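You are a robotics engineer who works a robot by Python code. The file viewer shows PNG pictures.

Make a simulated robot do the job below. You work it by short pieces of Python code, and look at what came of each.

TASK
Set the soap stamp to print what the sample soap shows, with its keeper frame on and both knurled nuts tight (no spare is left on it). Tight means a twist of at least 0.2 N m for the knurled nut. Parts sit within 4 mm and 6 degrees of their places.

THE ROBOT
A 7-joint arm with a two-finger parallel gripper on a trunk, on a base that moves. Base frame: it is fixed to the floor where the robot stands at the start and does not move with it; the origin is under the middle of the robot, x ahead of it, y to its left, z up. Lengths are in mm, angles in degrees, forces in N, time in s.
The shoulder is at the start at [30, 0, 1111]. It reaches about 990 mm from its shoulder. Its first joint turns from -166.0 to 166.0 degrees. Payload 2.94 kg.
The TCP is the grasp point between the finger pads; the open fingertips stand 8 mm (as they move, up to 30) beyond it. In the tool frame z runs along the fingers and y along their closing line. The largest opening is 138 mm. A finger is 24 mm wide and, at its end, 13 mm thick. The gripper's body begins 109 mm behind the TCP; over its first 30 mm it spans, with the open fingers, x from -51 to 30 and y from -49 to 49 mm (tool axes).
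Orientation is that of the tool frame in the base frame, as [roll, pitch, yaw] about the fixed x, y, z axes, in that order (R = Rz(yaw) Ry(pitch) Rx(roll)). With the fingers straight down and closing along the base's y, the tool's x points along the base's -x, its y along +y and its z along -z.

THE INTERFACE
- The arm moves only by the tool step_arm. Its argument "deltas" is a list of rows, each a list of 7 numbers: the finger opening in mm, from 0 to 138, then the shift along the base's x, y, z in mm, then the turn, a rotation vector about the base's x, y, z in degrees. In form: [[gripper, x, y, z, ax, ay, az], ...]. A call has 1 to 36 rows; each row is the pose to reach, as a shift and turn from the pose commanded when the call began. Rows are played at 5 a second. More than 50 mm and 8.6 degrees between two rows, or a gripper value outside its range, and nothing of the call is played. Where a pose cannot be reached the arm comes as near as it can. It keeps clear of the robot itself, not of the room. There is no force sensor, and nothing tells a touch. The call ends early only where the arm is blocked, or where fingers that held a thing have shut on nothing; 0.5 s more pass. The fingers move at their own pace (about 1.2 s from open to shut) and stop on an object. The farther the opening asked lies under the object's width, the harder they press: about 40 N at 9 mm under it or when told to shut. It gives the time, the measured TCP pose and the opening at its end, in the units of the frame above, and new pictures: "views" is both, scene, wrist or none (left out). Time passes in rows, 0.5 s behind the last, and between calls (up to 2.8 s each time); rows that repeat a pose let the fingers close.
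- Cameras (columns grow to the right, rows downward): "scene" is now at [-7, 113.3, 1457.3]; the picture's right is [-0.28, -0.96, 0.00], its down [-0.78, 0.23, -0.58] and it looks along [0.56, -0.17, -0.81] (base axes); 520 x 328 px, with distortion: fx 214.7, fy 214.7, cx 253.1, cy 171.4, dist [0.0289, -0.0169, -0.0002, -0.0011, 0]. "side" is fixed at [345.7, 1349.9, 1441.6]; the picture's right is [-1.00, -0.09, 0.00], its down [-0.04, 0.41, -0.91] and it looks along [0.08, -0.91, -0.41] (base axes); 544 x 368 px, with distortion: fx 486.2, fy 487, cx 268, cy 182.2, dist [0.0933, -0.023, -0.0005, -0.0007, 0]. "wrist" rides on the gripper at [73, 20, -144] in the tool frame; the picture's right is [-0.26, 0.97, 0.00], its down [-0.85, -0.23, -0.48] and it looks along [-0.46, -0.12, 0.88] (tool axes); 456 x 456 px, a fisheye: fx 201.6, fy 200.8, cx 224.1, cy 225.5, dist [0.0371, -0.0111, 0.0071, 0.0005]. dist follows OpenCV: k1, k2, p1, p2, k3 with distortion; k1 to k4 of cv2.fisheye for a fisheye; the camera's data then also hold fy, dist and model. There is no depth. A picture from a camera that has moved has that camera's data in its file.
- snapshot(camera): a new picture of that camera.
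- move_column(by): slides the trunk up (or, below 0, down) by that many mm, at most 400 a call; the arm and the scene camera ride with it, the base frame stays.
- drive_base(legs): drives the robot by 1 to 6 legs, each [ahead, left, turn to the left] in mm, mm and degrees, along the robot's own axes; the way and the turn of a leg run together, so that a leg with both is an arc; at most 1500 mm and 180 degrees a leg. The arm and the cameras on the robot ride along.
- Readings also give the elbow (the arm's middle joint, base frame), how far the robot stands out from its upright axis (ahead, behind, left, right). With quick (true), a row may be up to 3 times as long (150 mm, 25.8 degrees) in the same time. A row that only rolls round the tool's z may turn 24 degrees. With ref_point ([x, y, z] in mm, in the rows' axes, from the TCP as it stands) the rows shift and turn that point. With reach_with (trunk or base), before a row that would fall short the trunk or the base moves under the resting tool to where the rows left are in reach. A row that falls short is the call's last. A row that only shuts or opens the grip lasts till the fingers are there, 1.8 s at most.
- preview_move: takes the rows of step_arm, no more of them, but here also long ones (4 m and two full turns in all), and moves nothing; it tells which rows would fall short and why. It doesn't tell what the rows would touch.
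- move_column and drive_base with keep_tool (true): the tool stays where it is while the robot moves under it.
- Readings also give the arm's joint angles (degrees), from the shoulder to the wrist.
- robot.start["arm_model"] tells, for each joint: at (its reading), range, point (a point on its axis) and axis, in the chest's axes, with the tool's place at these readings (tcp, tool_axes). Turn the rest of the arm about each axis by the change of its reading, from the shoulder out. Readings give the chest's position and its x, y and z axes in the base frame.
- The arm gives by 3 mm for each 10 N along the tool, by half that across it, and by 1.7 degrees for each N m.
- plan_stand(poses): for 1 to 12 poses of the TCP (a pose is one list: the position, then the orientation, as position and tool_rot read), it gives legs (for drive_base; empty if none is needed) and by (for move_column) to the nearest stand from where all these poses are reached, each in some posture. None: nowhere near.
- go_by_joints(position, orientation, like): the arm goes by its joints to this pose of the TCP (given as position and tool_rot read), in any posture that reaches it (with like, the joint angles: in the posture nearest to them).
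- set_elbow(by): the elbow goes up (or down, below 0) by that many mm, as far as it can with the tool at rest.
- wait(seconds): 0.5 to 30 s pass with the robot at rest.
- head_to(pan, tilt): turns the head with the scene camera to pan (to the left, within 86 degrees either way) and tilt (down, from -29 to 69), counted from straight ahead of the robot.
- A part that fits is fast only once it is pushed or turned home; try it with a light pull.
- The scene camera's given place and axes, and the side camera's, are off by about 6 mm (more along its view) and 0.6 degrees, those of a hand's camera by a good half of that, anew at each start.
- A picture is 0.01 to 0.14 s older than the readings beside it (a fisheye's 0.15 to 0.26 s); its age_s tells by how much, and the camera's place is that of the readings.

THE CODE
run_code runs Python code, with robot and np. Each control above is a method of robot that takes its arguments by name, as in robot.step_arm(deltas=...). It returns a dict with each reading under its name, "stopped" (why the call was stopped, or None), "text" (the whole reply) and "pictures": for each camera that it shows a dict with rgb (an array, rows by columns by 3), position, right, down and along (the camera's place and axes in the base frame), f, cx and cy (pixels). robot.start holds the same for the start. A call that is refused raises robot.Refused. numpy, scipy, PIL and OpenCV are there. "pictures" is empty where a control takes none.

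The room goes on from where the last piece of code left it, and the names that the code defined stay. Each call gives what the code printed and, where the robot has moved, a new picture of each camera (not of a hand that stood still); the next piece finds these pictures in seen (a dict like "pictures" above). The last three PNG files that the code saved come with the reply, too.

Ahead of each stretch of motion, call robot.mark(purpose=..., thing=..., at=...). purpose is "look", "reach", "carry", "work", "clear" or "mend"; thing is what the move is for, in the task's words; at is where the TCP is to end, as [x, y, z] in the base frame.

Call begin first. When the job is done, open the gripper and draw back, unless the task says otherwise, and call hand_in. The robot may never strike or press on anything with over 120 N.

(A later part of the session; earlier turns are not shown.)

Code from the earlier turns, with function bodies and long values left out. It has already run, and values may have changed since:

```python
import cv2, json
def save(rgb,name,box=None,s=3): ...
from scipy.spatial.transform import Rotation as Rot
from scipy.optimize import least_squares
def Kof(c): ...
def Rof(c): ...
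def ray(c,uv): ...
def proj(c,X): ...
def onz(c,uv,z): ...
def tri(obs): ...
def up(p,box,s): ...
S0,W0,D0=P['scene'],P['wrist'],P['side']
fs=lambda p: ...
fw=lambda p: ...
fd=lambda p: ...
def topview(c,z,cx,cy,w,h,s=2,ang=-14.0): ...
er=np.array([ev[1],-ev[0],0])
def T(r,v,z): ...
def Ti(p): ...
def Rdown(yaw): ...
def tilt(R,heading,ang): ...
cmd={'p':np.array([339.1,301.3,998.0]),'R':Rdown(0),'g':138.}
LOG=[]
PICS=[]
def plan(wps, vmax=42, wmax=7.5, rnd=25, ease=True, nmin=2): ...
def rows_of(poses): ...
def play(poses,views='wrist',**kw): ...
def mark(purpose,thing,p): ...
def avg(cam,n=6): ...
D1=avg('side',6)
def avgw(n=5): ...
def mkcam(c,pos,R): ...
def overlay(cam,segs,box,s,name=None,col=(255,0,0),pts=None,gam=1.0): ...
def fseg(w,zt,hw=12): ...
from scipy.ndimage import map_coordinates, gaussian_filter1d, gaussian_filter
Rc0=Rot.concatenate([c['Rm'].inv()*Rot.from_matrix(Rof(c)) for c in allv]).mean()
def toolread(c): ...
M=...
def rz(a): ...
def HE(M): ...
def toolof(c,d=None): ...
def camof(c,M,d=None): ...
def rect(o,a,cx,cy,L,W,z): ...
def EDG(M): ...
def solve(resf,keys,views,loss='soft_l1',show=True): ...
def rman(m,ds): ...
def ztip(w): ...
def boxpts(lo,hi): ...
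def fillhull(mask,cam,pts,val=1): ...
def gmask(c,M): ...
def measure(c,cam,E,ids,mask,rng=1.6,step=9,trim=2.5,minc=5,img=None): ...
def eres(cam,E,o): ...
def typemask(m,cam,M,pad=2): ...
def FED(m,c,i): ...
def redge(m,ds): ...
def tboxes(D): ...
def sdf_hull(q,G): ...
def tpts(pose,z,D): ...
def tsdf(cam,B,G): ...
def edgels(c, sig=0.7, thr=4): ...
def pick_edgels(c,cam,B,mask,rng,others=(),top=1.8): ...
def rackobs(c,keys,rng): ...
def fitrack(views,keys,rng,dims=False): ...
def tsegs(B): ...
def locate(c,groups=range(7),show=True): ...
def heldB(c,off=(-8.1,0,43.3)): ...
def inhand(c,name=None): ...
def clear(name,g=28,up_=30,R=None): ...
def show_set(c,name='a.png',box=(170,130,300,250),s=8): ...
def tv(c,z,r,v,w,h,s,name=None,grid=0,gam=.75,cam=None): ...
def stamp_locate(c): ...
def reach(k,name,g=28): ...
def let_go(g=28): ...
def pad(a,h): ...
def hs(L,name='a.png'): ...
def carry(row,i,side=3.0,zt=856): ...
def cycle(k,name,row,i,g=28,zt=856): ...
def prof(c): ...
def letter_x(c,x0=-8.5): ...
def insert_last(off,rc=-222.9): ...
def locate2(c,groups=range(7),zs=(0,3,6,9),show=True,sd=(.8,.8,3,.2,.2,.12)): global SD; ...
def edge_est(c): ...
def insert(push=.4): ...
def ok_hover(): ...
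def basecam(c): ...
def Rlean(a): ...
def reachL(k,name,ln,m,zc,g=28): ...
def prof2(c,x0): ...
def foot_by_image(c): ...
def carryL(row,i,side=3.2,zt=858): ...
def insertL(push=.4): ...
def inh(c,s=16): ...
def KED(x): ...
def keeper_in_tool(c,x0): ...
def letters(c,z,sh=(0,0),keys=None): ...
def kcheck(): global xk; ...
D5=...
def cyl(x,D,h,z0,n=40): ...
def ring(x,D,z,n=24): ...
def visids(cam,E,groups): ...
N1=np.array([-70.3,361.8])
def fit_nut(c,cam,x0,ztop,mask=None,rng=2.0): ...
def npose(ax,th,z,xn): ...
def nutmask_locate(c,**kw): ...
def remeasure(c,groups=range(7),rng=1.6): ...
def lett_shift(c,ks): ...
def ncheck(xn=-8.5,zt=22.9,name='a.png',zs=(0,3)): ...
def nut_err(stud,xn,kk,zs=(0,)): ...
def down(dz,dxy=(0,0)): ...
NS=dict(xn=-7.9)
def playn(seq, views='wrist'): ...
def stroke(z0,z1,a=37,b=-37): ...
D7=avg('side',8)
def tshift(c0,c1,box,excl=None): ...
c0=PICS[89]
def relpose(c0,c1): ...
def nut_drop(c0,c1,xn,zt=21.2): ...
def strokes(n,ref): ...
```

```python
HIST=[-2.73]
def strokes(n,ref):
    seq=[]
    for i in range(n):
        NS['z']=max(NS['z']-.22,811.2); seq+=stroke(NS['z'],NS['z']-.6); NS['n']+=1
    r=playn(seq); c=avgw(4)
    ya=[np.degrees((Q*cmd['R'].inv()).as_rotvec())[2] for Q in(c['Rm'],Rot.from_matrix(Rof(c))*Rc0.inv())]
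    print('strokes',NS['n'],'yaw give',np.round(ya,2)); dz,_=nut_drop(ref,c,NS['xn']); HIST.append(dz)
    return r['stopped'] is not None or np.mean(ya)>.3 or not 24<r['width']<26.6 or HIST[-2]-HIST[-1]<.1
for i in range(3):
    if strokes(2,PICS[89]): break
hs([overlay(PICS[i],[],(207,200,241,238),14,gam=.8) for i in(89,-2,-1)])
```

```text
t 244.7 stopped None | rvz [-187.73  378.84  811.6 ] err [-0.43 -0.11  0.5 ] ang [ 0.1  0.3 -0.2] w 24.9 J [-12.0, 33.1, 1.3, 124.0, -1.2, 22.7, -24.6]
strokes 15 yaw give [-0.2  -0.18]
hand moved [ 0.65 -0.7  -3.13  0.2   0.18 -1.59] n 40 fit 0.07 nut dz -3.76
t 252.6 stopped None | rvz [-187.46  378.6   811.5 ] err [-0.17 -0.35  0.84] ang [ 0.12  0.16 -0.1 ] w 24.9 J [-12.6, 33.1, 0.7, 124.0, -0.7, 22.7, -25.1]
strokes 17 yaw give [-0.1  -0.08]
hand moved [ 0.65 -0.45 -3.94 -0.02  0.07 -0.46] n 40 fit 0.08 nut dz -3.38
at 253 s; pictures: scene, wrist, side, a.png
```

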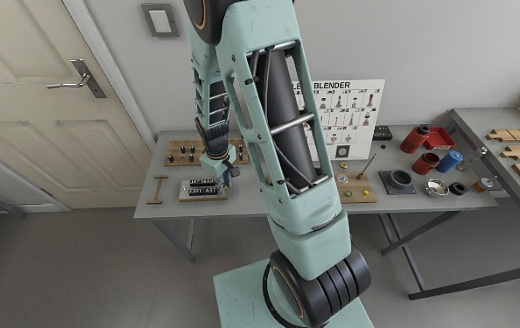

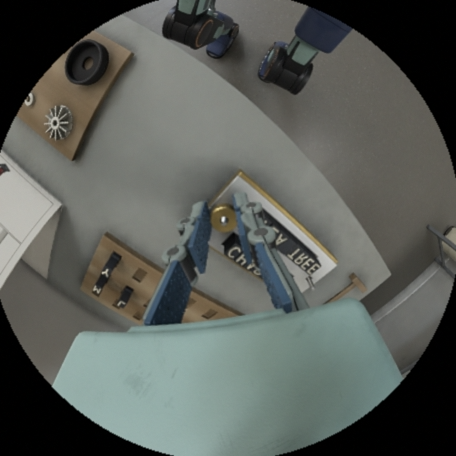

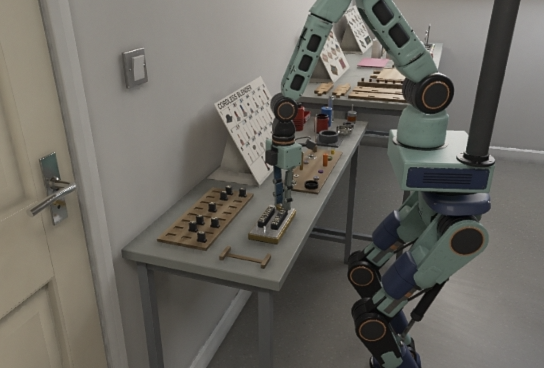

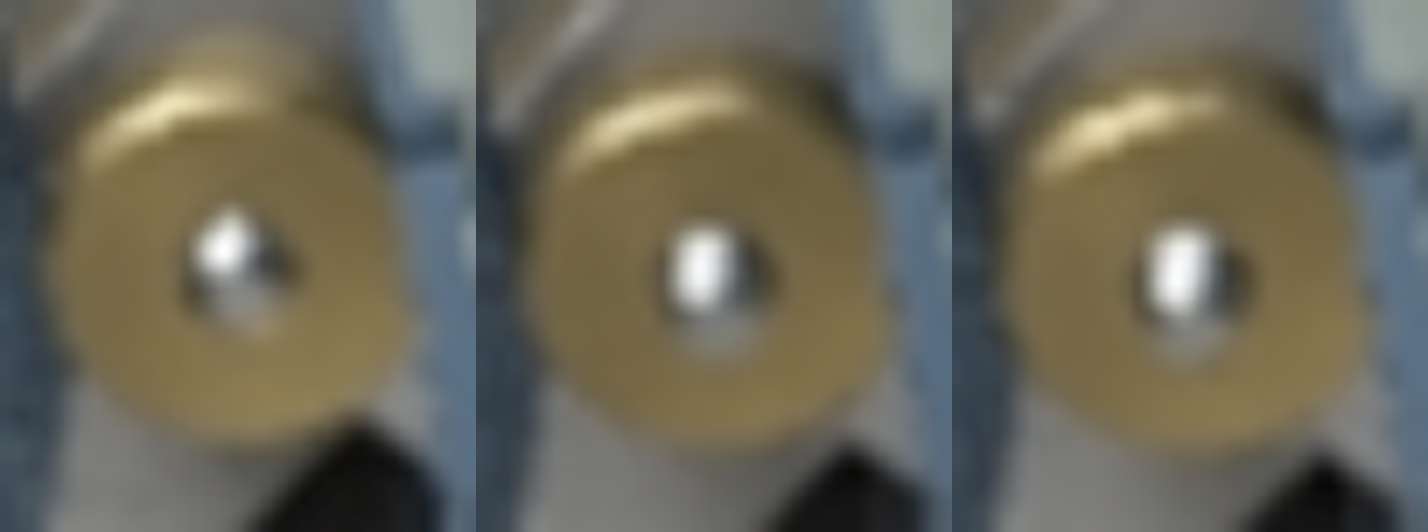

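```python
def strokes(n,ref):
    seq=[]
    for i in range(n):
        NS['z']=max(NS['z']-.22,811.2); seq+=stroke(NS['z'],NS['z']-.6); NS['n']+=1
    r=playn(seq); c=avgw(4)
    ya=[np.degrees((Q*cmd['R'].inv()).as_rotvec())[2] for Q in(c['Rm'],Rot.from_matrix(Rof(c))*Rc0.inv())]
    print('strokes',NS['n'],'yaw give',np.round(ya,2)); dz,_=nut_drop(ref,c,NS['xn']); HIST.append(dz)
    return r['stopped'] is not None or np.mean(ya)>.25 or not 24<r['width']<26.6
for i in range(2):
    if strokes(2,PICS[89]): break
hs([overlay(PICS[i],[],(207,200,241,238),14,gam=.8) for i in(89,-2,-1)])
```

```text
t 260.2 stopped None | rvz [-186.95  378.21  811.5 ] err [ 0.34 -0.74  0.9 ] ang [-0.12 -0.16  0.1 ] w 24.9 J [-12.5, 33.4, 1.0, 123.7, -1.6, 23.0, -24.3]
strokes 19 yaw give [0.1 0.1]
hand moved [ 1.16 -0.73 -3.9  -0.21 -0.22  0.44] n 40 fit 0.07 nut dz -4.12
t 267.9 stopped None | rvz [-184.07  374.49  812.3 ] err [ 3.22 -4.45  1.7 ] ang [-0.6 -0.8 -0.1] w 24.1 J [-13.4, 33.4, 0.0, 123.8, -0.8, 23.8, -24.7]
strokes 21 yaw give [-0.1  -0.16]
hand moved [ 5.2  -5.38 -4.7  -0.53 -0.79 -1.06] n 40 fit 0.13 nut dz -19.82
at 268 s; pictures: scene, wrist, side, a.png
```

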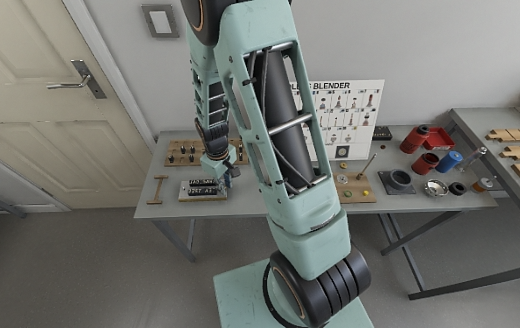

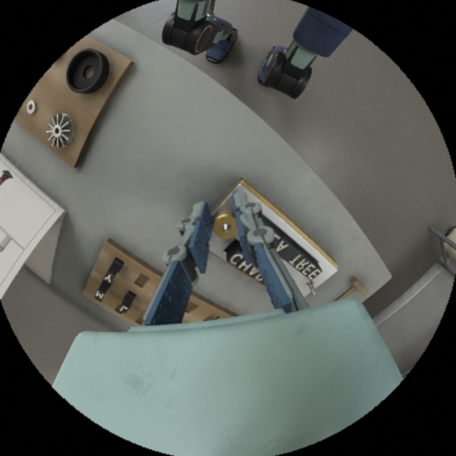

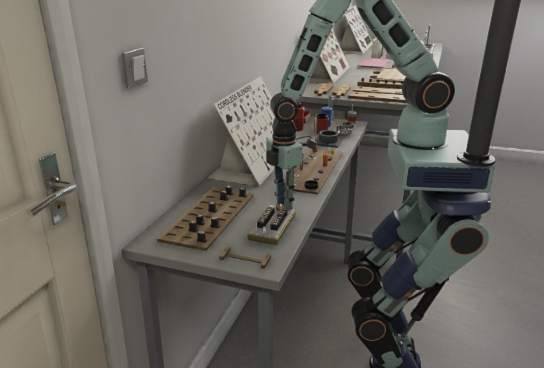

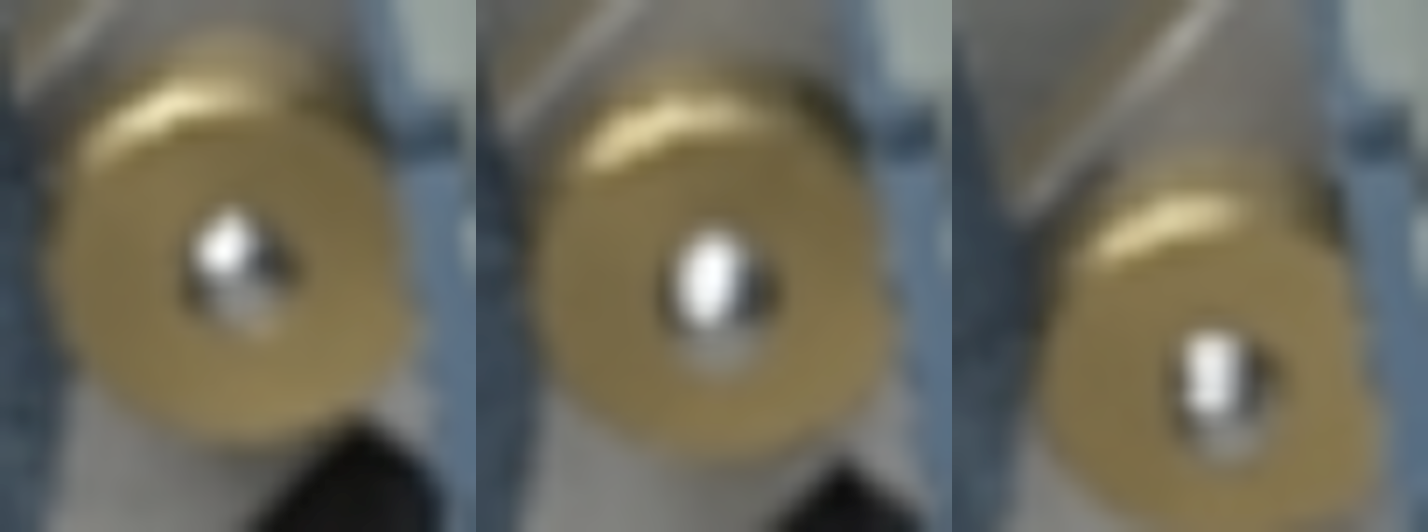

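```python
D8=avg('side',8); print('stamp shift in side view, px',tshift(D7,D8,(246,222,285,246)))
p0=cmd['p'].copy(); R0_=cmd['R']; ux=R0_.apply([1,0,0]); NS['xn']=-3.0; NS['ax']=np.array([-194.0,383.7])
tgt,Rt=npose(NS['ax'],14,811.2,NS['xn']); mark('work','knurled nut',tgt)
poses=[(p0+4*ux,R0_,20.5),(p0+4*ux,R0_,31)]+[(*npose(NS['ax'],t,811.2,xn),31) for t,xn in zip(np.linspace(-37,14,8)[1:],np.linspace(-11.9,-3,8)[1:])]+[(tgt,Rt,19)]
play(poses); c=avgw(5); cA=c; p,R=nutmask_locate(c,zs=(0,))
r=playn([(12,811.2,19),(9,811.2,19),(6,811.2,19),(4,811.2,19),(3,811.2,19)]); c=avgw(5); p,R=nutmask_locate(c,zs=(0,),sd=(.8,.8,3,.2,.2,1))
print(relpose(cA,c)[0]); hs([overlay(PICS[i],[],(200,190,250,240),12,gam=.8) for i in(-2,-1)])
```

```text
stamp shift in side view, px [-0.35  0.36]
rows 10 stopped None | rvz [-191.12  385.41  812.3 ] err rvz [-0.03  0.99  1.1 ] ang [-0.12  0.07  0.1 ] w 25.5 J [-2.0, 34.6, 13.0, 122.6, -17.7, 24.5, -61.1]
pic 100
seen tcp [-191.98  384.83  811.96] vs cmd [-0.89  0.4   0.76] [-0.04  0.19  0.1 ] d [-0.47 -0.84 -0.78  0.06  0.13  0.03] n 61
t 272.8 stopped None | rvz [-190.92  384.64  811.9 ] err [0.08 0.78 0.7 ] ang [-0.01  0.1   0.4 ] w 26.0 J [-4.4, 34.3, 10.4, 122.7, -14.4, 24.1, -53.2]
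seen tcp [-190.59  385.64  807.41] vs cmd [ 0.41  1.79 -3.79] [0.53 0.3  1.12] d [ 0.95  1.47 -4.32  0.58  0.24  0.77] n 54
[-35.     3.92 -20.48   2.79  -5.11 -10.22]
at 273 s; pictures: scene, wrist, side, a.png
```

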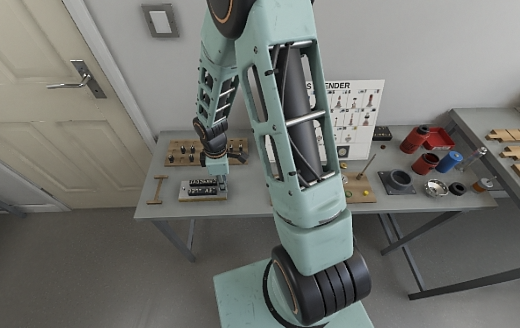

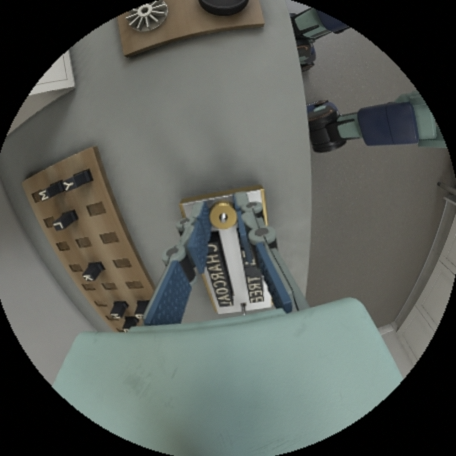

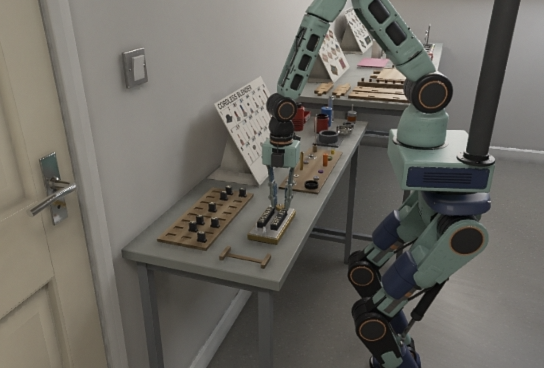

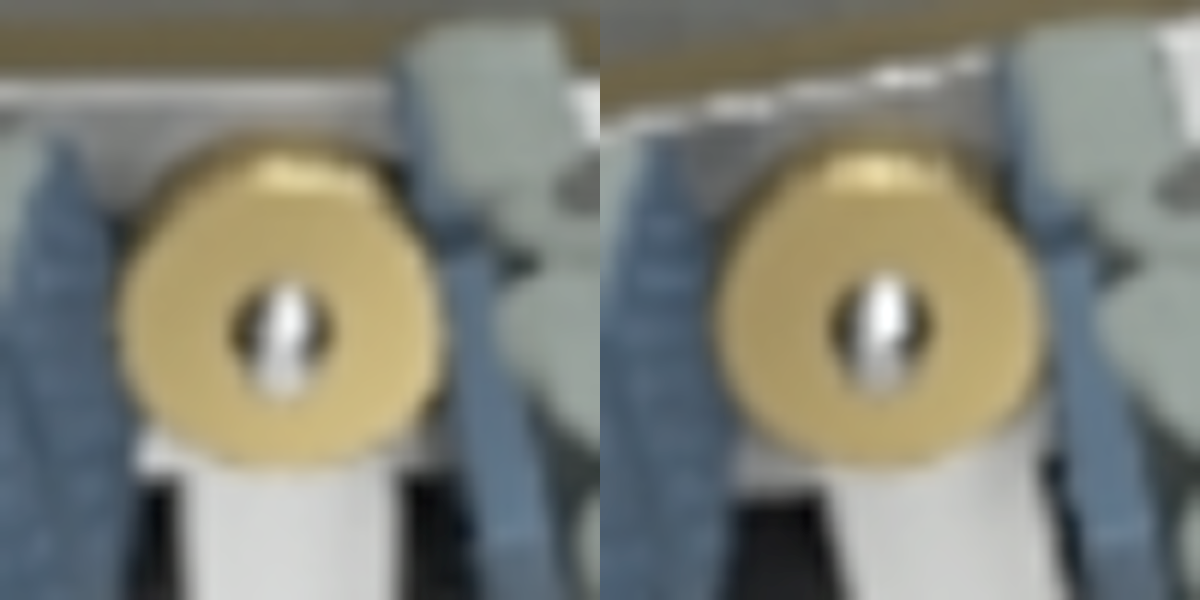

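```python
D9=avg('side',10); print('stamp shift px',tshift(D5,D9,(246,230,284,246)),tshift(D5,D8,(246,230,284,246)),tshift(D5,D7,(246,230,284,246)))
r=playn([(3,811.2,14),(-5,811.2,14),(-13,811.2,14),(-19,811.2,14)]); c=avgw(5)
print([np.degrees((Q*cmd['R'].inv()).as_rotvec())[2].round(2) for Q in(c['Rm'],Rot.from_matrix(Rof(c))*Rc0.inv())])
D10=avg('side',10); print('stamp shift px',tshift(D5,D10,(246,230,284,246)))
hs([overlay(PICS[i],[],(200,190,250,240),12,gam=.8) for i in(-2,-1)]); hs([overlay(D,[],(240,200,300,250),10,gam=.7) for D in(D5,D10)],'b.png')
```

```text
stamp shift px [-0.23  0.27] [-0.22  0.27] [ 0.14 -0.05]
t 274.4 stopped None | rvz [-191.8   382.77  811.9 ] err [-0.63  0.05  0.7 ] ang [-0.06  0.13  0.4 ] w 24.7 J [-8.8, 33.9, 5.4, 122.9, -7.3, 23.6, -37.3]
[np.float64(0.4), np.float64(0.4)]
stamp shift px [-0.22  0.28]
at 274 s; pictures: scene, wrist, side, a.png, b.png
```

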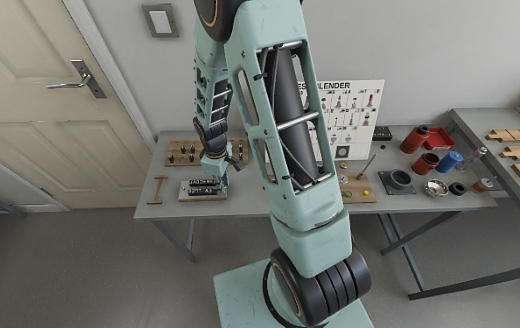

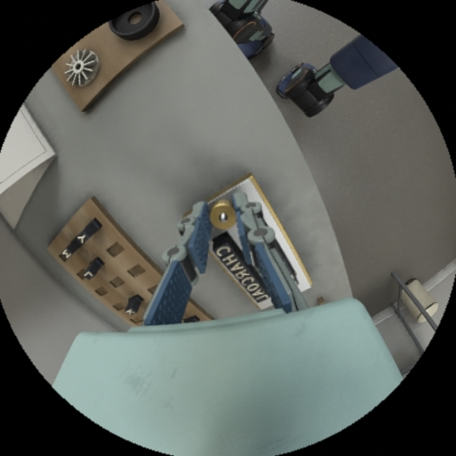

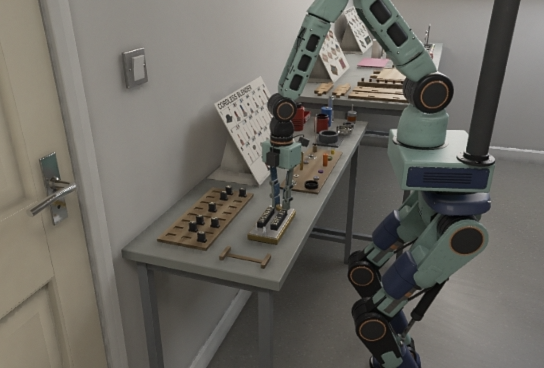

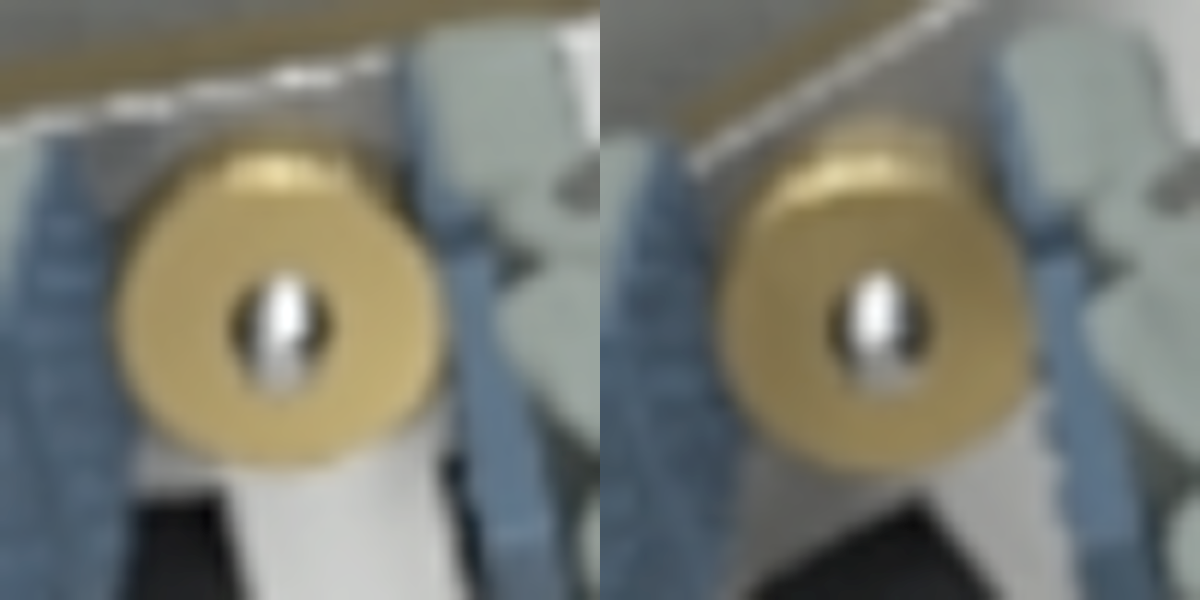

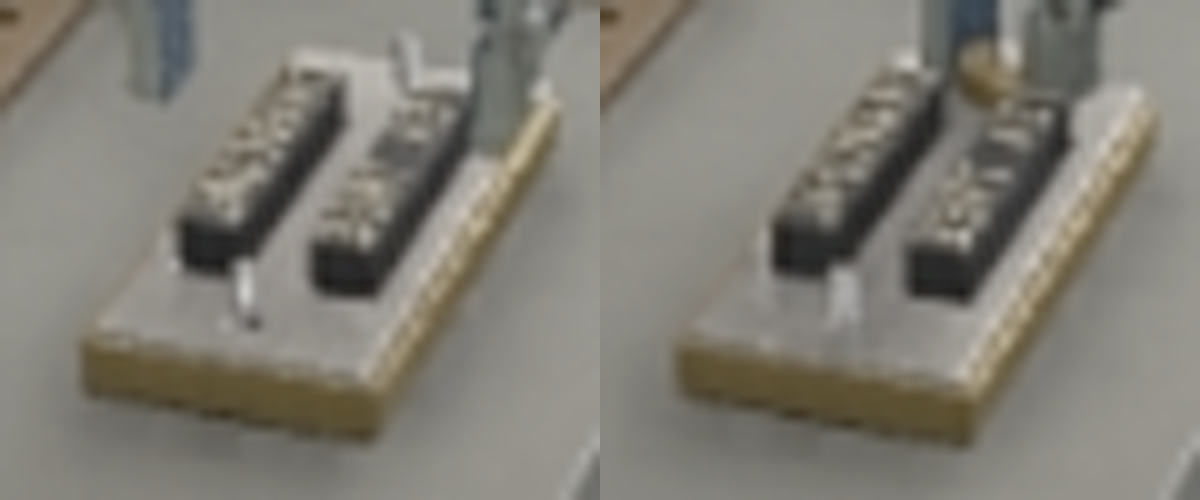

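```python
def radial(c,x,z,lo=11.3,hi=14.7):
    cam=camof(c,M); a=np.radians(np.arange(0,360,2.5)); rs=np.arange(lo-1,hi+1,.1); A,Rr=np.meshgrid(a,rs,indexing='ij')
    q=proj(cam,np.stack([x[0]+Rr*np.cos(A),x[1]+Rr*np.sin(A),np.full_like(A,z)],-1)).astype(np.float32)
    I=cv2.remap(c['flt'],q[...,0],q[...,1],cv2.INTER_CUBIC); g=np.linalg.norm(gaussian_filter1d(I,3,axis=1,order=1),axis=2)[:,10:-10]**3
    return a,(g*rs[10:-10]).sum(1)/g.sum(1)
for i in(31,38,62,66,70,77):
    c=PICS[i]; x,_=fit_nut(c,camof(c,M),N1,768.5); a,rr=radial(c,x,768.5); d=camof(c,M)['position'][:2]-x; k=np.cos(a-np.arctan2(d[1],d[0]))<.2
    B=np.c_[np.ones(len(a)),np.cos(a),np.sin(a),np.cos(2*a),np.sin(2*a)][k]; e=rr[k]-B@np.linalg.lstsq(B,rr[k],rcond=None)[0]
    print(i,{n:(round(abs(z),2),round(np.degrees(np.angle(z)))) for n in(8,10,12,14,16,18,20,24) for z in[2*np.mean(e*np.exp(1j*n*a[k]))]})
for i in(101,102): nutmask_locate(PICS[i],zs=(0,),sd=(.8,.8,.8,.15,.15,2))
hs([tv(PICS[i],789.5,-196,384,36,36,13,None,0,gam=.9) for i in(100,101,102)])
```

```text
31 {8: (np.float64(0.04), -136), 10: (np.float64(0.02), -149), 12: (np.float64(0.01), 157), 14: (np.float64(0.01), 176), 16: (np.float64(0.02), 23), 18: (np.float64(0.02), -82), 20: (np.float64(0.02), -99), 24: (np.float64(0.02), -167)}
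38 {8: (np.float64(0.03), -103), 10: (np.float64(0.05), 47), 12: (np.float64(0.01), 29), 14: (np.float64(0.05), -7), 16: (np.float64(0.02), 138), 18: (np.float64(0.01), -76), 20: (np.float64(0.01), 51), 24: (np.float64(0.01), -14)}
62 {8: (np.float64(0.05), 39), 10: (np.float64(0.06), -46), 12: (np.float64(0.03), -45), 14: (np.float64(0.02), 92), 16: (np.float64(0.02), -81), 18: (np.float64(0.04), -38), 20: (np.float64(0.02), 71), 24: (np.float64(0.0), 150)}
66 {8: (np.float64(0.0), 89), 10: (np.float64(0.04), -35), 12: (np.float64(0.03), 92), 14: (np.float64(0.03), -139), 16: (np.float64(0.03), -3), 18: (np.float64(0.03), 68), 20: (np.float64(0.03), -48), 24: (np.float64(0.01), -8)}
70 {8: (np.float64(0.04), 62), 10: (np.float64(0.02), -89), 12: (np.float64(0.03), -66), 14: (np.float64(0.03), -25), 16: (np.float64(0.02), -163), 18: (np.float64(0.02), -33), 20: (np.float64(0.01), 31), 24: (np.float64(0.02), -74)}
77 {8: (np.float64(0.07), 81), 10: (np.float64(0.02), -16), 12: (np.float64(0.05), 5), 14: (np.float64(0.02), 24), 16: (np.float64(0.01), 177), 18: (np.float64(0.02), 74), 20: (np.float64(0.03), 90), 24: (np.float64(0.02), 177)}
seen tcp [-192.02  384.    811.64] vs cmd [-1.02  0.15  0.44] [-0.06  0.07  0.84] d [-0.48 -0.17 -0.1  -0.01  0.    0.49] n 47
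seen tcp [-190.17  382.55  810.22] vs cmd [ 0.99 -0.18 -0.98] [-0.02  0.21  1.01] d [ 1.43 -0.16 -2.11  0.08  0.1   0.61] n 51
at 274 s; pictures: a.png
```

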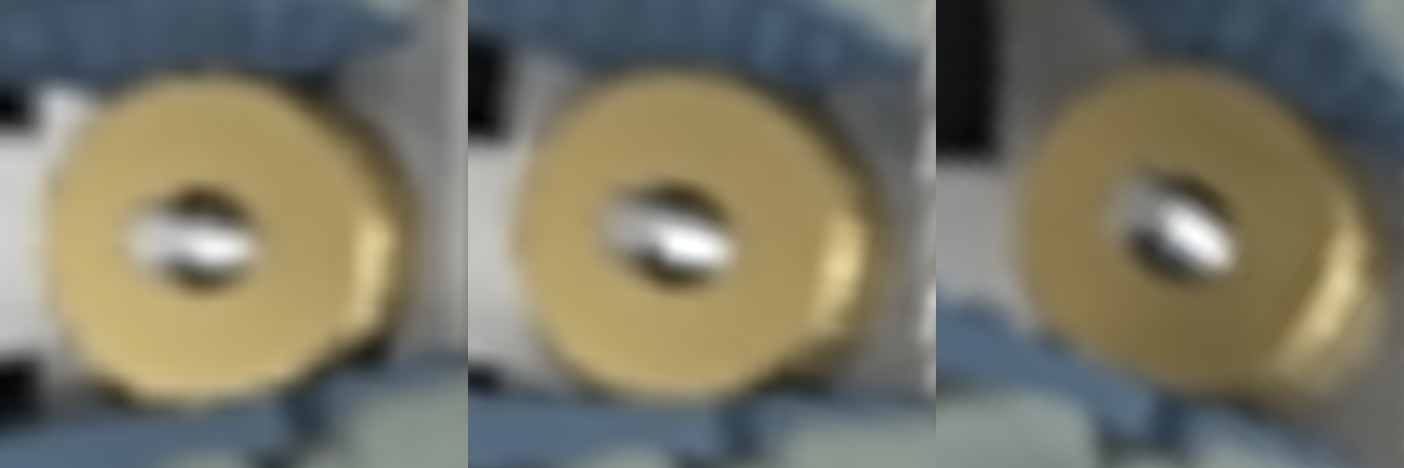

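```python
NS['ax']=np.array([-194.6,384.0])
def give(c): return [np.degrees((Q*c['cmd']['R'].inv()).as_rotvec())[2].round(2) for Q in(c['Rm'],Rot.from_matrix(Rof(c))*Rc0.inv())]
r=playn([(-19,811.2,30),(-2,811.2,30),(18,811.2,30),(18,811.2,14),(8,811.2,14),(-3,811.2,14),(-11,811.2,14),(-15,811.2,14),(-16.5,811.2,14)]); c=avgw(5)
print(give(c)); nutmask_locate(c,zs=(0,),sd=(.8,.8,.8,.15,.15,2))
D10=avg('side',8); print('stamp shift px',tshift(D5,D10,(246,230,284,246)))
```

```text
t 277.6 stopped None | rvz [-191.58  382.31  811.7 ] err [ 0.14 -0.84  0.5 ] ang [-0.22 -0.04  0.1 ] w 25.3 J [-8.1, 33.9, 6.3, 122.7, -8.8, 24.0, -38.2]
[np.float64(0.1), np.float64(0.13)]
seen tcp [-192.69  382.42  812.48] vs cmd [-0.97 -0.72  1.28] [-0.19 -0.13  0.48] d [ 0.03  0.22  0.19  0.04 -0.07  0.37] n 31
stamp shift px [-0.25  0.27]
at 278 s; pictures: scene, wrist, side
```

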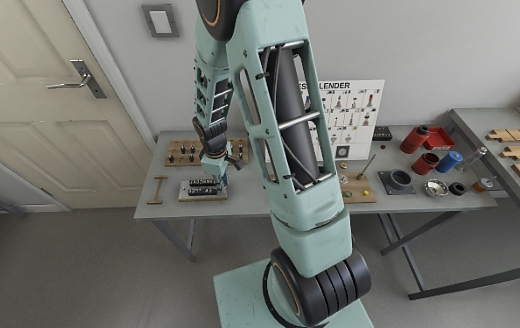

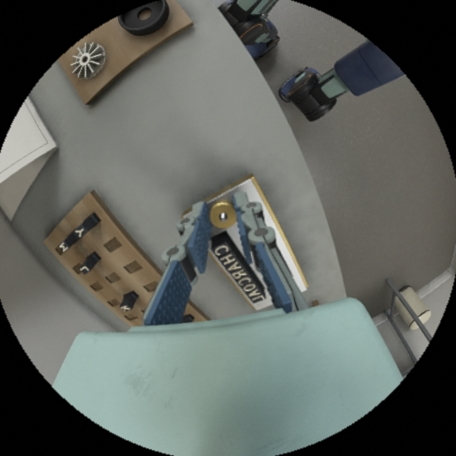

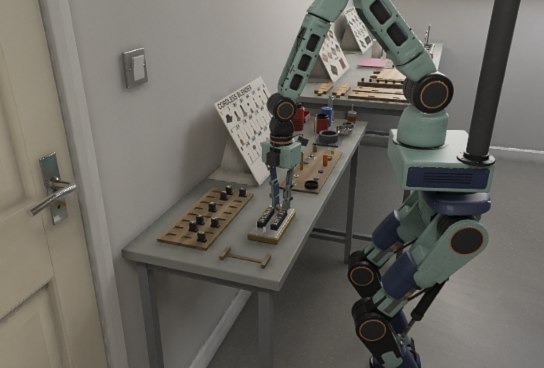

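```python
def settled(sec=.5):
    r=robot.wait(seconds=sec); c=avg('wrist',6); c.update(tcp=np.array(r['position']),Rm=Rot.from_euler('xyz',r['tool_rot'],degrees=True),cmd=dict(cmd),w=r['width']); PICS.append(c); print('give',give(c),r['joint angles'],r['width']); return c
c0=PICS[-1]; cA=settled(); print('settling',relpose(c0,cA)[0])
mark('clear','knurled nut',cmd['p']+[0,0,35])
play([(cmd['p'],cmd['R'],31)]); cB=avgw(6); print('give',give(cB),'spring back',relpose(cA,cB)[0])
```

```text
give [np.float64(-0.2), np.float64(0.0)] [-8.2, 33.9, 6.3, 122.6, -8.7, 24.1, -38.0] 25.3
settling [ 0.11 -0.04  0.   -0.07  0.   -0.51]
rows 1 stopped None | rvz [-191.7   382.38  812.2 ] err rvz [ 0.02 -0.77  1.  ] ang [-0.25 -0.13 -0.2 ] w 31.2 J [-8.3, 34.0, 6.2, 122.6, -8.7, 24.0, -38.0]
pic 105
give [np.float64(-0.2), np.float64(-0.09)] spring back [-0.09  1.11 -0.06  0.03 -0.05 -0.06]
at 279 s; pictures: scene, wrist, side
```

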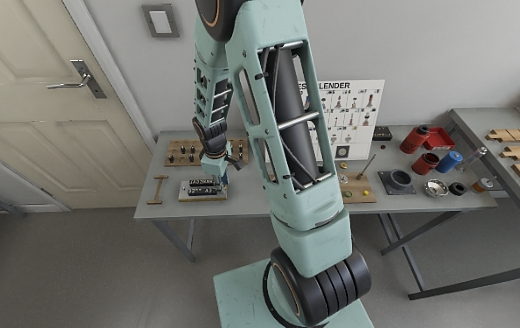

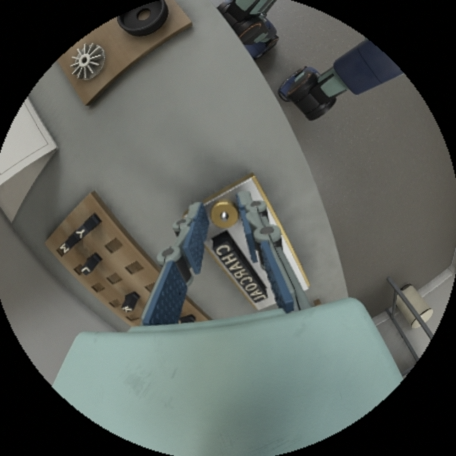

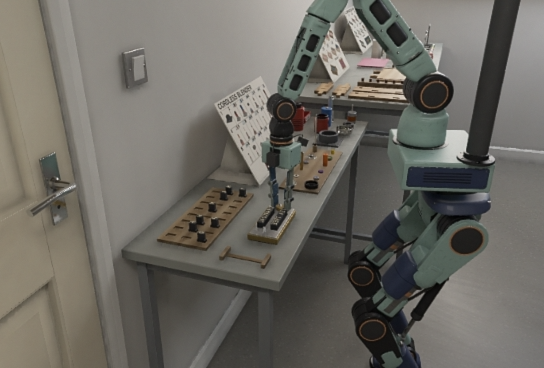

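```python
sc=basecam(S0); b=onz(sc,[fs((1078,532))],768)[0]; print('rod base',b,'top',[onz(sc,[fs((1125,463))],z)[0].round() for z in(840,860,880)])
p0=cmd['p'].copy(); Rc_=cmd['R']; RN=Rdown(-14); tgt=T(282,479,815)
mark('reach','second knurled nut',T(282,484,790))
pl=plan([(p0+[0,0,45],Rc_,33),(T(40,440,892),Rdown(25),38),(T(282,476,880),RN,38),(tgt,RN,38)],vmax=38,rnd=22)
pl=pl[:-1]+[(tgt+[0,0,1.5],RN,38),pl[-1]]
play(pl); c=avgw(6); p,R=toolof(c)
tv(c,768.6,282,470,120,120,7,'a.png',10);
```

```text
rod base [321.43 415.51 768.  ] top [array([369., 468., 840.]), array([353., 452., 860.]), array([338., 436., 880.])]
rows 19 stopped None | rvz [282.52 479.39 815.6 ] err rvz [0.52 0.39 0.6 ] ang [-0.2  0.3 -0.1] w 37.5 J [38.7, 47.0, -11.3, 93.5, 12.8, 40.9, -42.2]
pic 106
at 283 s; pictures: scene, wrist, side, a.png
```

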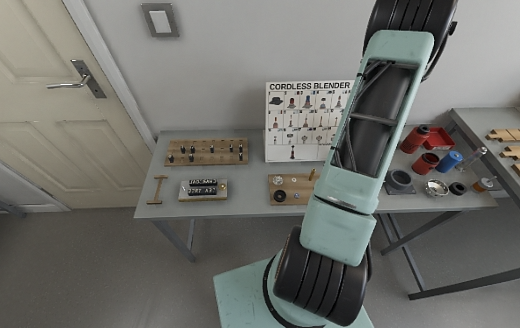

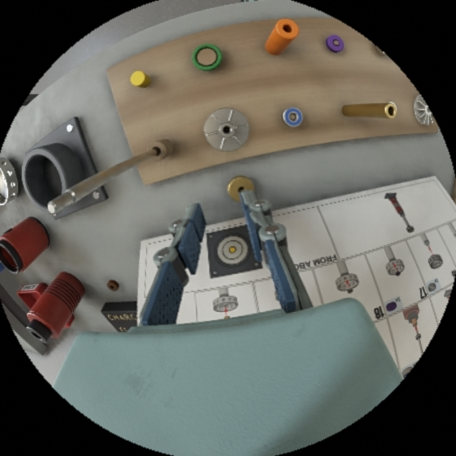

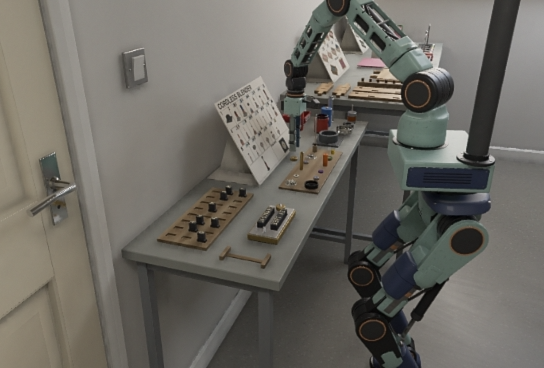

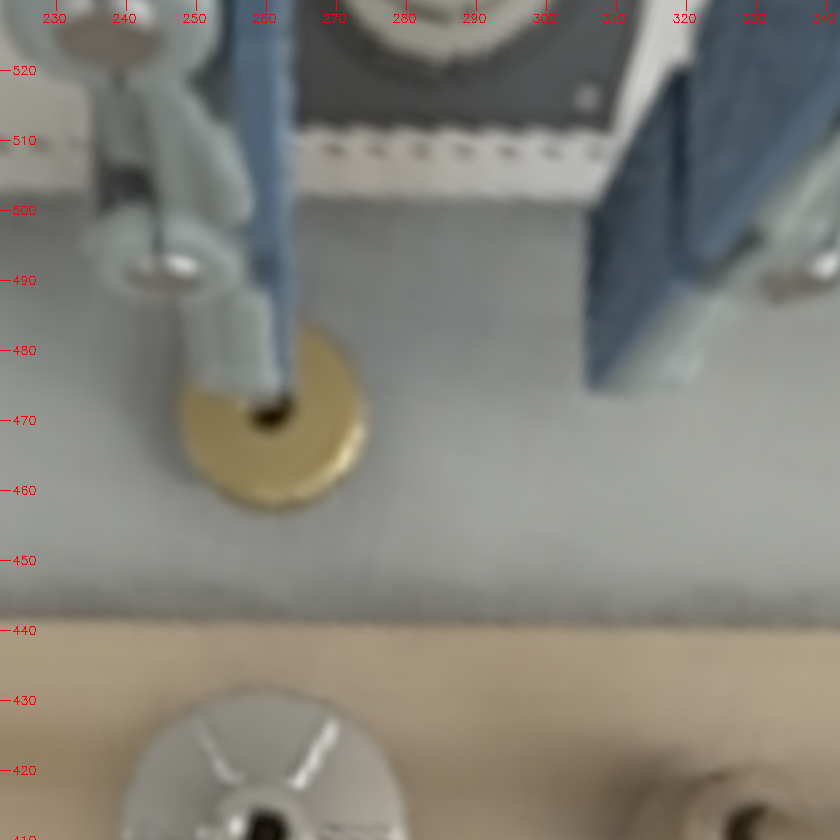

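```python
x,o=fit_nut(c,camof(c,M),(260.6,471.3),768.6,None); print(x)
N2=np.array([260.7,471.2]); tgt=T(N2[0]-.3,N2[1]+7.3,790.0)
mark('reach','second knurled nut',tgt)
pl=plan([(tgt+[0,0,17],RN,38),(tgt,RN,38)],vmax=16,rnd=7); pl=pl[:-1]+[(tgt+[0,0,.8],RN,38),pl[-1]]
play(pl); c=avgw(6); p,R=toolof(c)
x,o=fit_nut(c,camof(c,M),N2,768.6,gmask(c,M)); print('nut',x,'tcp',p,'in tool',R.inv().apply(np.r_[x,768.6]-p))
def nut_dia(c,x,z):
    a,rr=radial(c,x,z); d=camof(c,M)['position'][:2]-x; k=np.cos(a-np.arctan2(d[1],d[0]))<.05
    return 2*np.linalg.lstsq(np.c_[np.ones(len(a)),np.cos(a),np.sin(a)][k],rr[k],rcond=None)[0][0]
print(nut_dia(c,x,768.6),[nut_dia(PICS[i],fit_nut(PICS[i],camof(PICS[i],M),n,768.6)[0],768.6) for i,n in((77,N1),(38,N1),(70,N1),(82,(-147.3,384.6)))])
overlay(camof(c,M),ring(x,26,768.6),(180,165,275,245),10,'a.png',pts=o[:,2:4]);
```

```text
[260.8  471.69]
rows 6 stopped None | rvz [257.71 477.63 799.2 ] err rvz [-2.69 -0.87  9.2 ] ang [-0.1  1.1 -0.1] w 38.3 J [37.6, 47.8, -10.2, 95.7, 13.6, 38.4, -41.3]
pic 107
nut [262.06 472.64] tcp [257.9  477.07 799.77] in tool [ 4.38 -4.76 31.09]
27.762168580251043 [np.float64(24.751092174019092), np.float64(24.831749816969854), np.float64(24.8539185778436), np.float64(24.97376411273703)]
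at 285 s; pictures: scene, wrist, side, a.png
```

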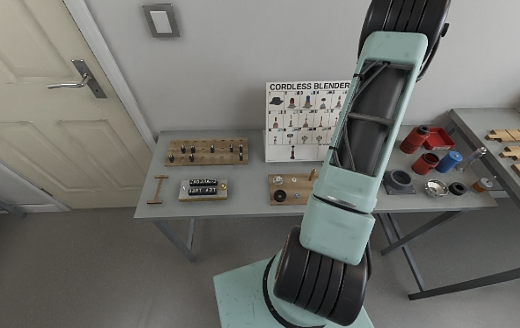

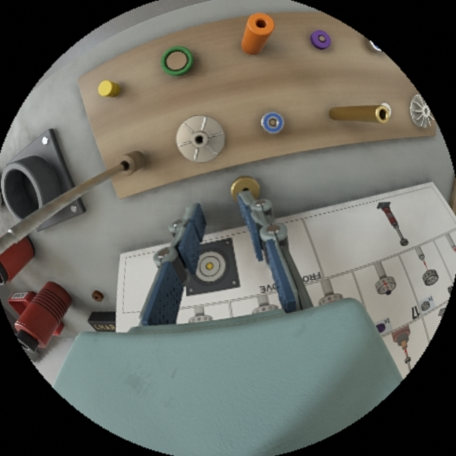

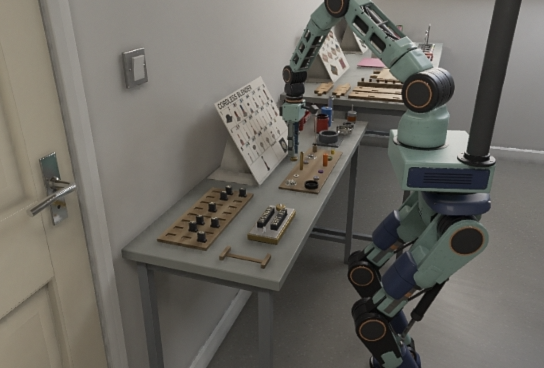

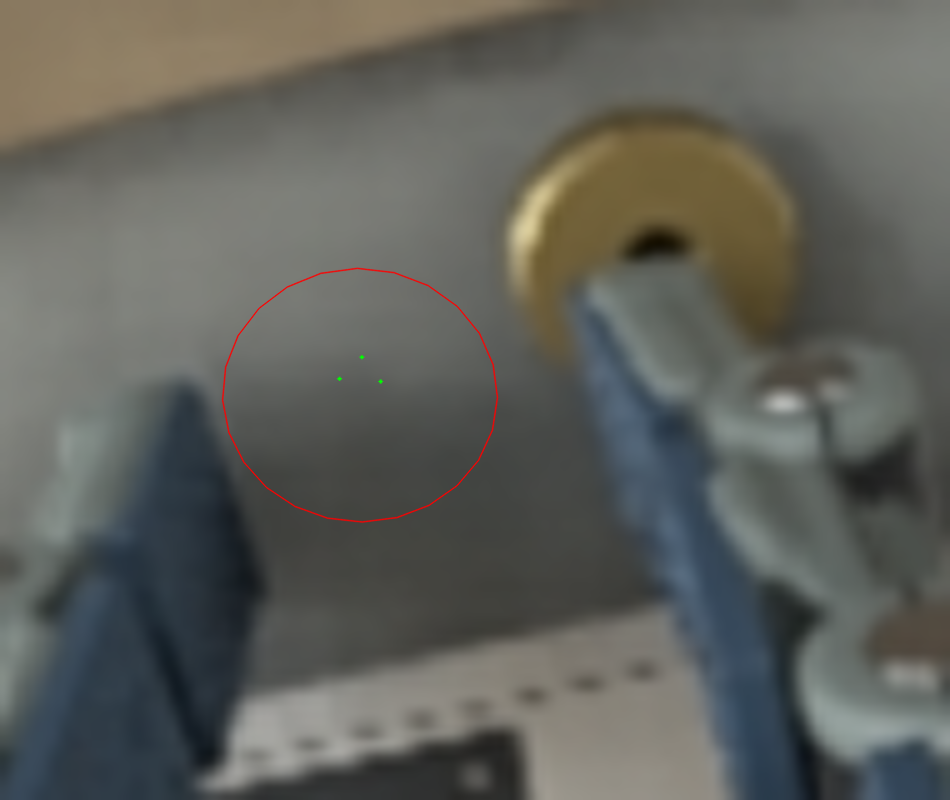

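```python
print(LOG[-2][1]['text']); print(LOG[-1][1]['text']); print([Ti(x[0]).round(1).tolist() for x in pl])
w=avg('wrist',6); c['flt']=w['flt']; c['rgb']=w['rgb']
hs([tv(PICS[106],768.6,250,450,130,130,5.5,None,10),tv(c,768.6,250,450,130,130,5.5,None,10)])
D11=avg('side',8); hs([overlay(D,[],(275,125,335,185),12,gam=.8) for D in(D1,D11)],'b.png')
```

```text
time_s: 283.3
position: [396.8, -390.1, 815.6]
tool_rot: [179.7, -0.2, 165.9]
width: 37.5
joint angles: [38.7, 47.0, -11.3, 93.5, 12.8, 40.9, -42.2]
elbow: [248.8, -185.0, 1332.5]
joints allow a turn about the tool's z of: [250.0, -180.0]
trunk travel left (down, up): [-331.0, 123.0]
robot x, y, heading: [1.6, -1.6, 0.0]
stands out: [450.0, 283.0, 283.0, 444.0]
chest position: [1.0, 1.1, 1110.0]
chest axes: [[1.0, 0.0, 0.0], [0.0, 1.0, 0.0], [0.0, 0.0, 1.0]]
head pan, tilt: [-16.6, 54.3]
time_s: 284.9
position: [401.1, -365.6, 799.2]
tool_rot: [178.9, -0.1, 165.9]
width: 38.3
joint angles: [37.6, 47.8, -10.2, 95.7, 13.6, 38.4, -41.3]
elbow: [255.3, -184.3, 1328.5]
joints allow a turn about the tool's z of: [250.0, -180.0]
trunk travel left (down, up): [-331.0, 123.0]
robot x, y, heading: [1.6, -1.5, 0.0]
stands out: [454.0, 283.0, 283.0, 425.0]
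chest position: [-0.6, 1.8, 1111.4]
chest axes: [[1.0, 0.0001, 0.0015], [-0.0001, 1.0, -0.0016], [-0.0015, 0.0016, 1.0]]
head pan, tilt: [-16.6, 54.3]
[[277.7, 478.9, 813.4], [268.1, 478.7, 809.8], [260.6, 478.5, 802.4], [260.4, 478.5, 793.7], [260.4, 478.5, 790.8], [260.4, 478.5, 790.0]]
at 285 s; pictures: a.png, b.png
```

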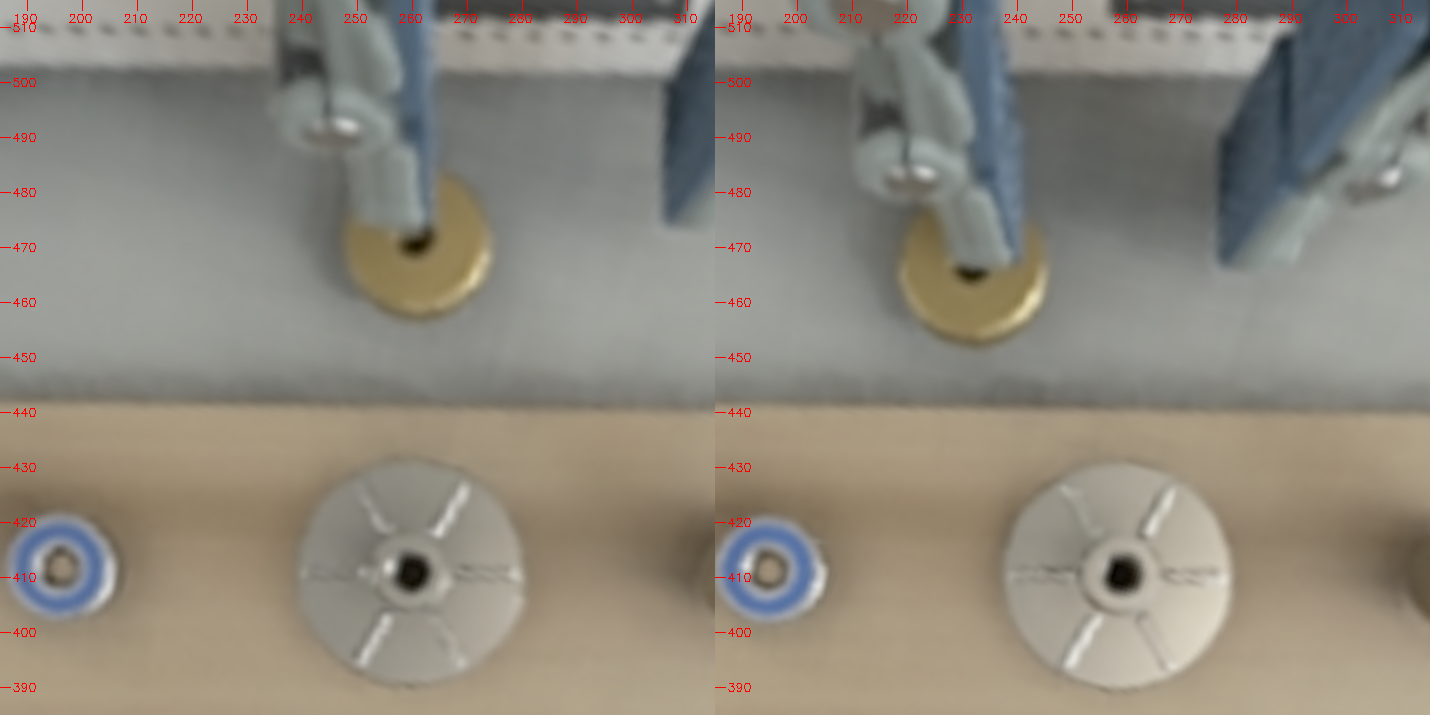

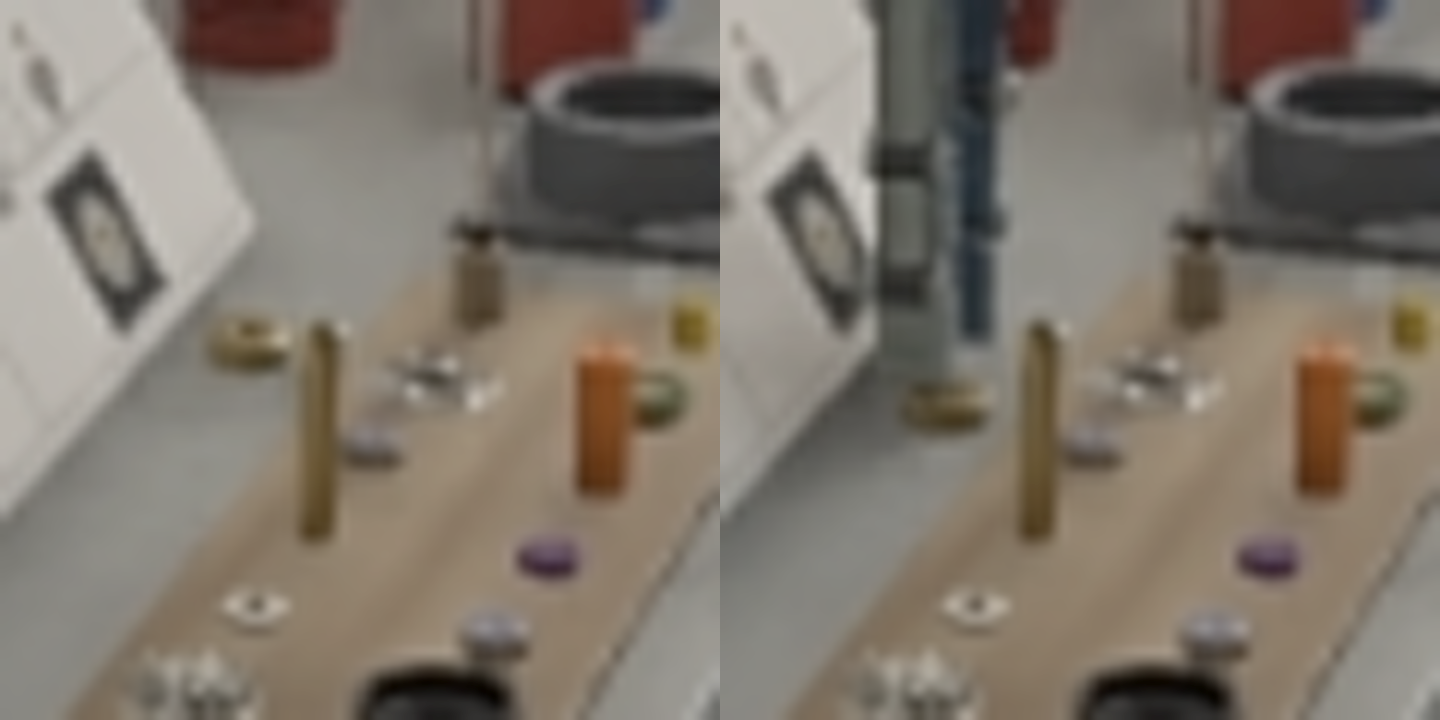

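```python
N2=np.array([233.0,466.2]); tgt=T(N2[0],N2[1]+7.5,806); p0=cmd['p']-2*er
mark('mend','second knurled nut',tgt)
play([(p0+[0,0,9],RN,38),(p0+[0,0,18],RN,38),(T(251,477,811),RN,38),(T(240,475,810),RN,38),(tgt+T(1,0,1),RN,38),(tgt,RN,38)])
c=avgw(6); p,R=toolof(c)
x,o=fit_nut(c,camof(c,M),N2,768.6,gmask(c,M)); print('nut',x,'tcp',p,'in tool',R.inv().apply(np.r_[x,768.6]-p),len(o))
overlay(camof(c,M),ring(x,26,768.6),(180,165,275,245),10,'a.png',pts=o[:,2:4]);
```

```text
rows 6 stopped None | rvz [234.27 472.82 807.5 ] err rvz [ 1.27 -0.88  1.5 ] ang [0.  0.1 0. ] w 37.7 J [34.2, 44.7, -10.8, 100.7, 13.1, 35.9, -38.6]
pic 108
nut [232.55 467.88] tcp [233.12 472.7  807.45] in tool [ 4.8   0.44 38.85] 21
at 286 s; pictures: scene, wrist, side, a.png
```

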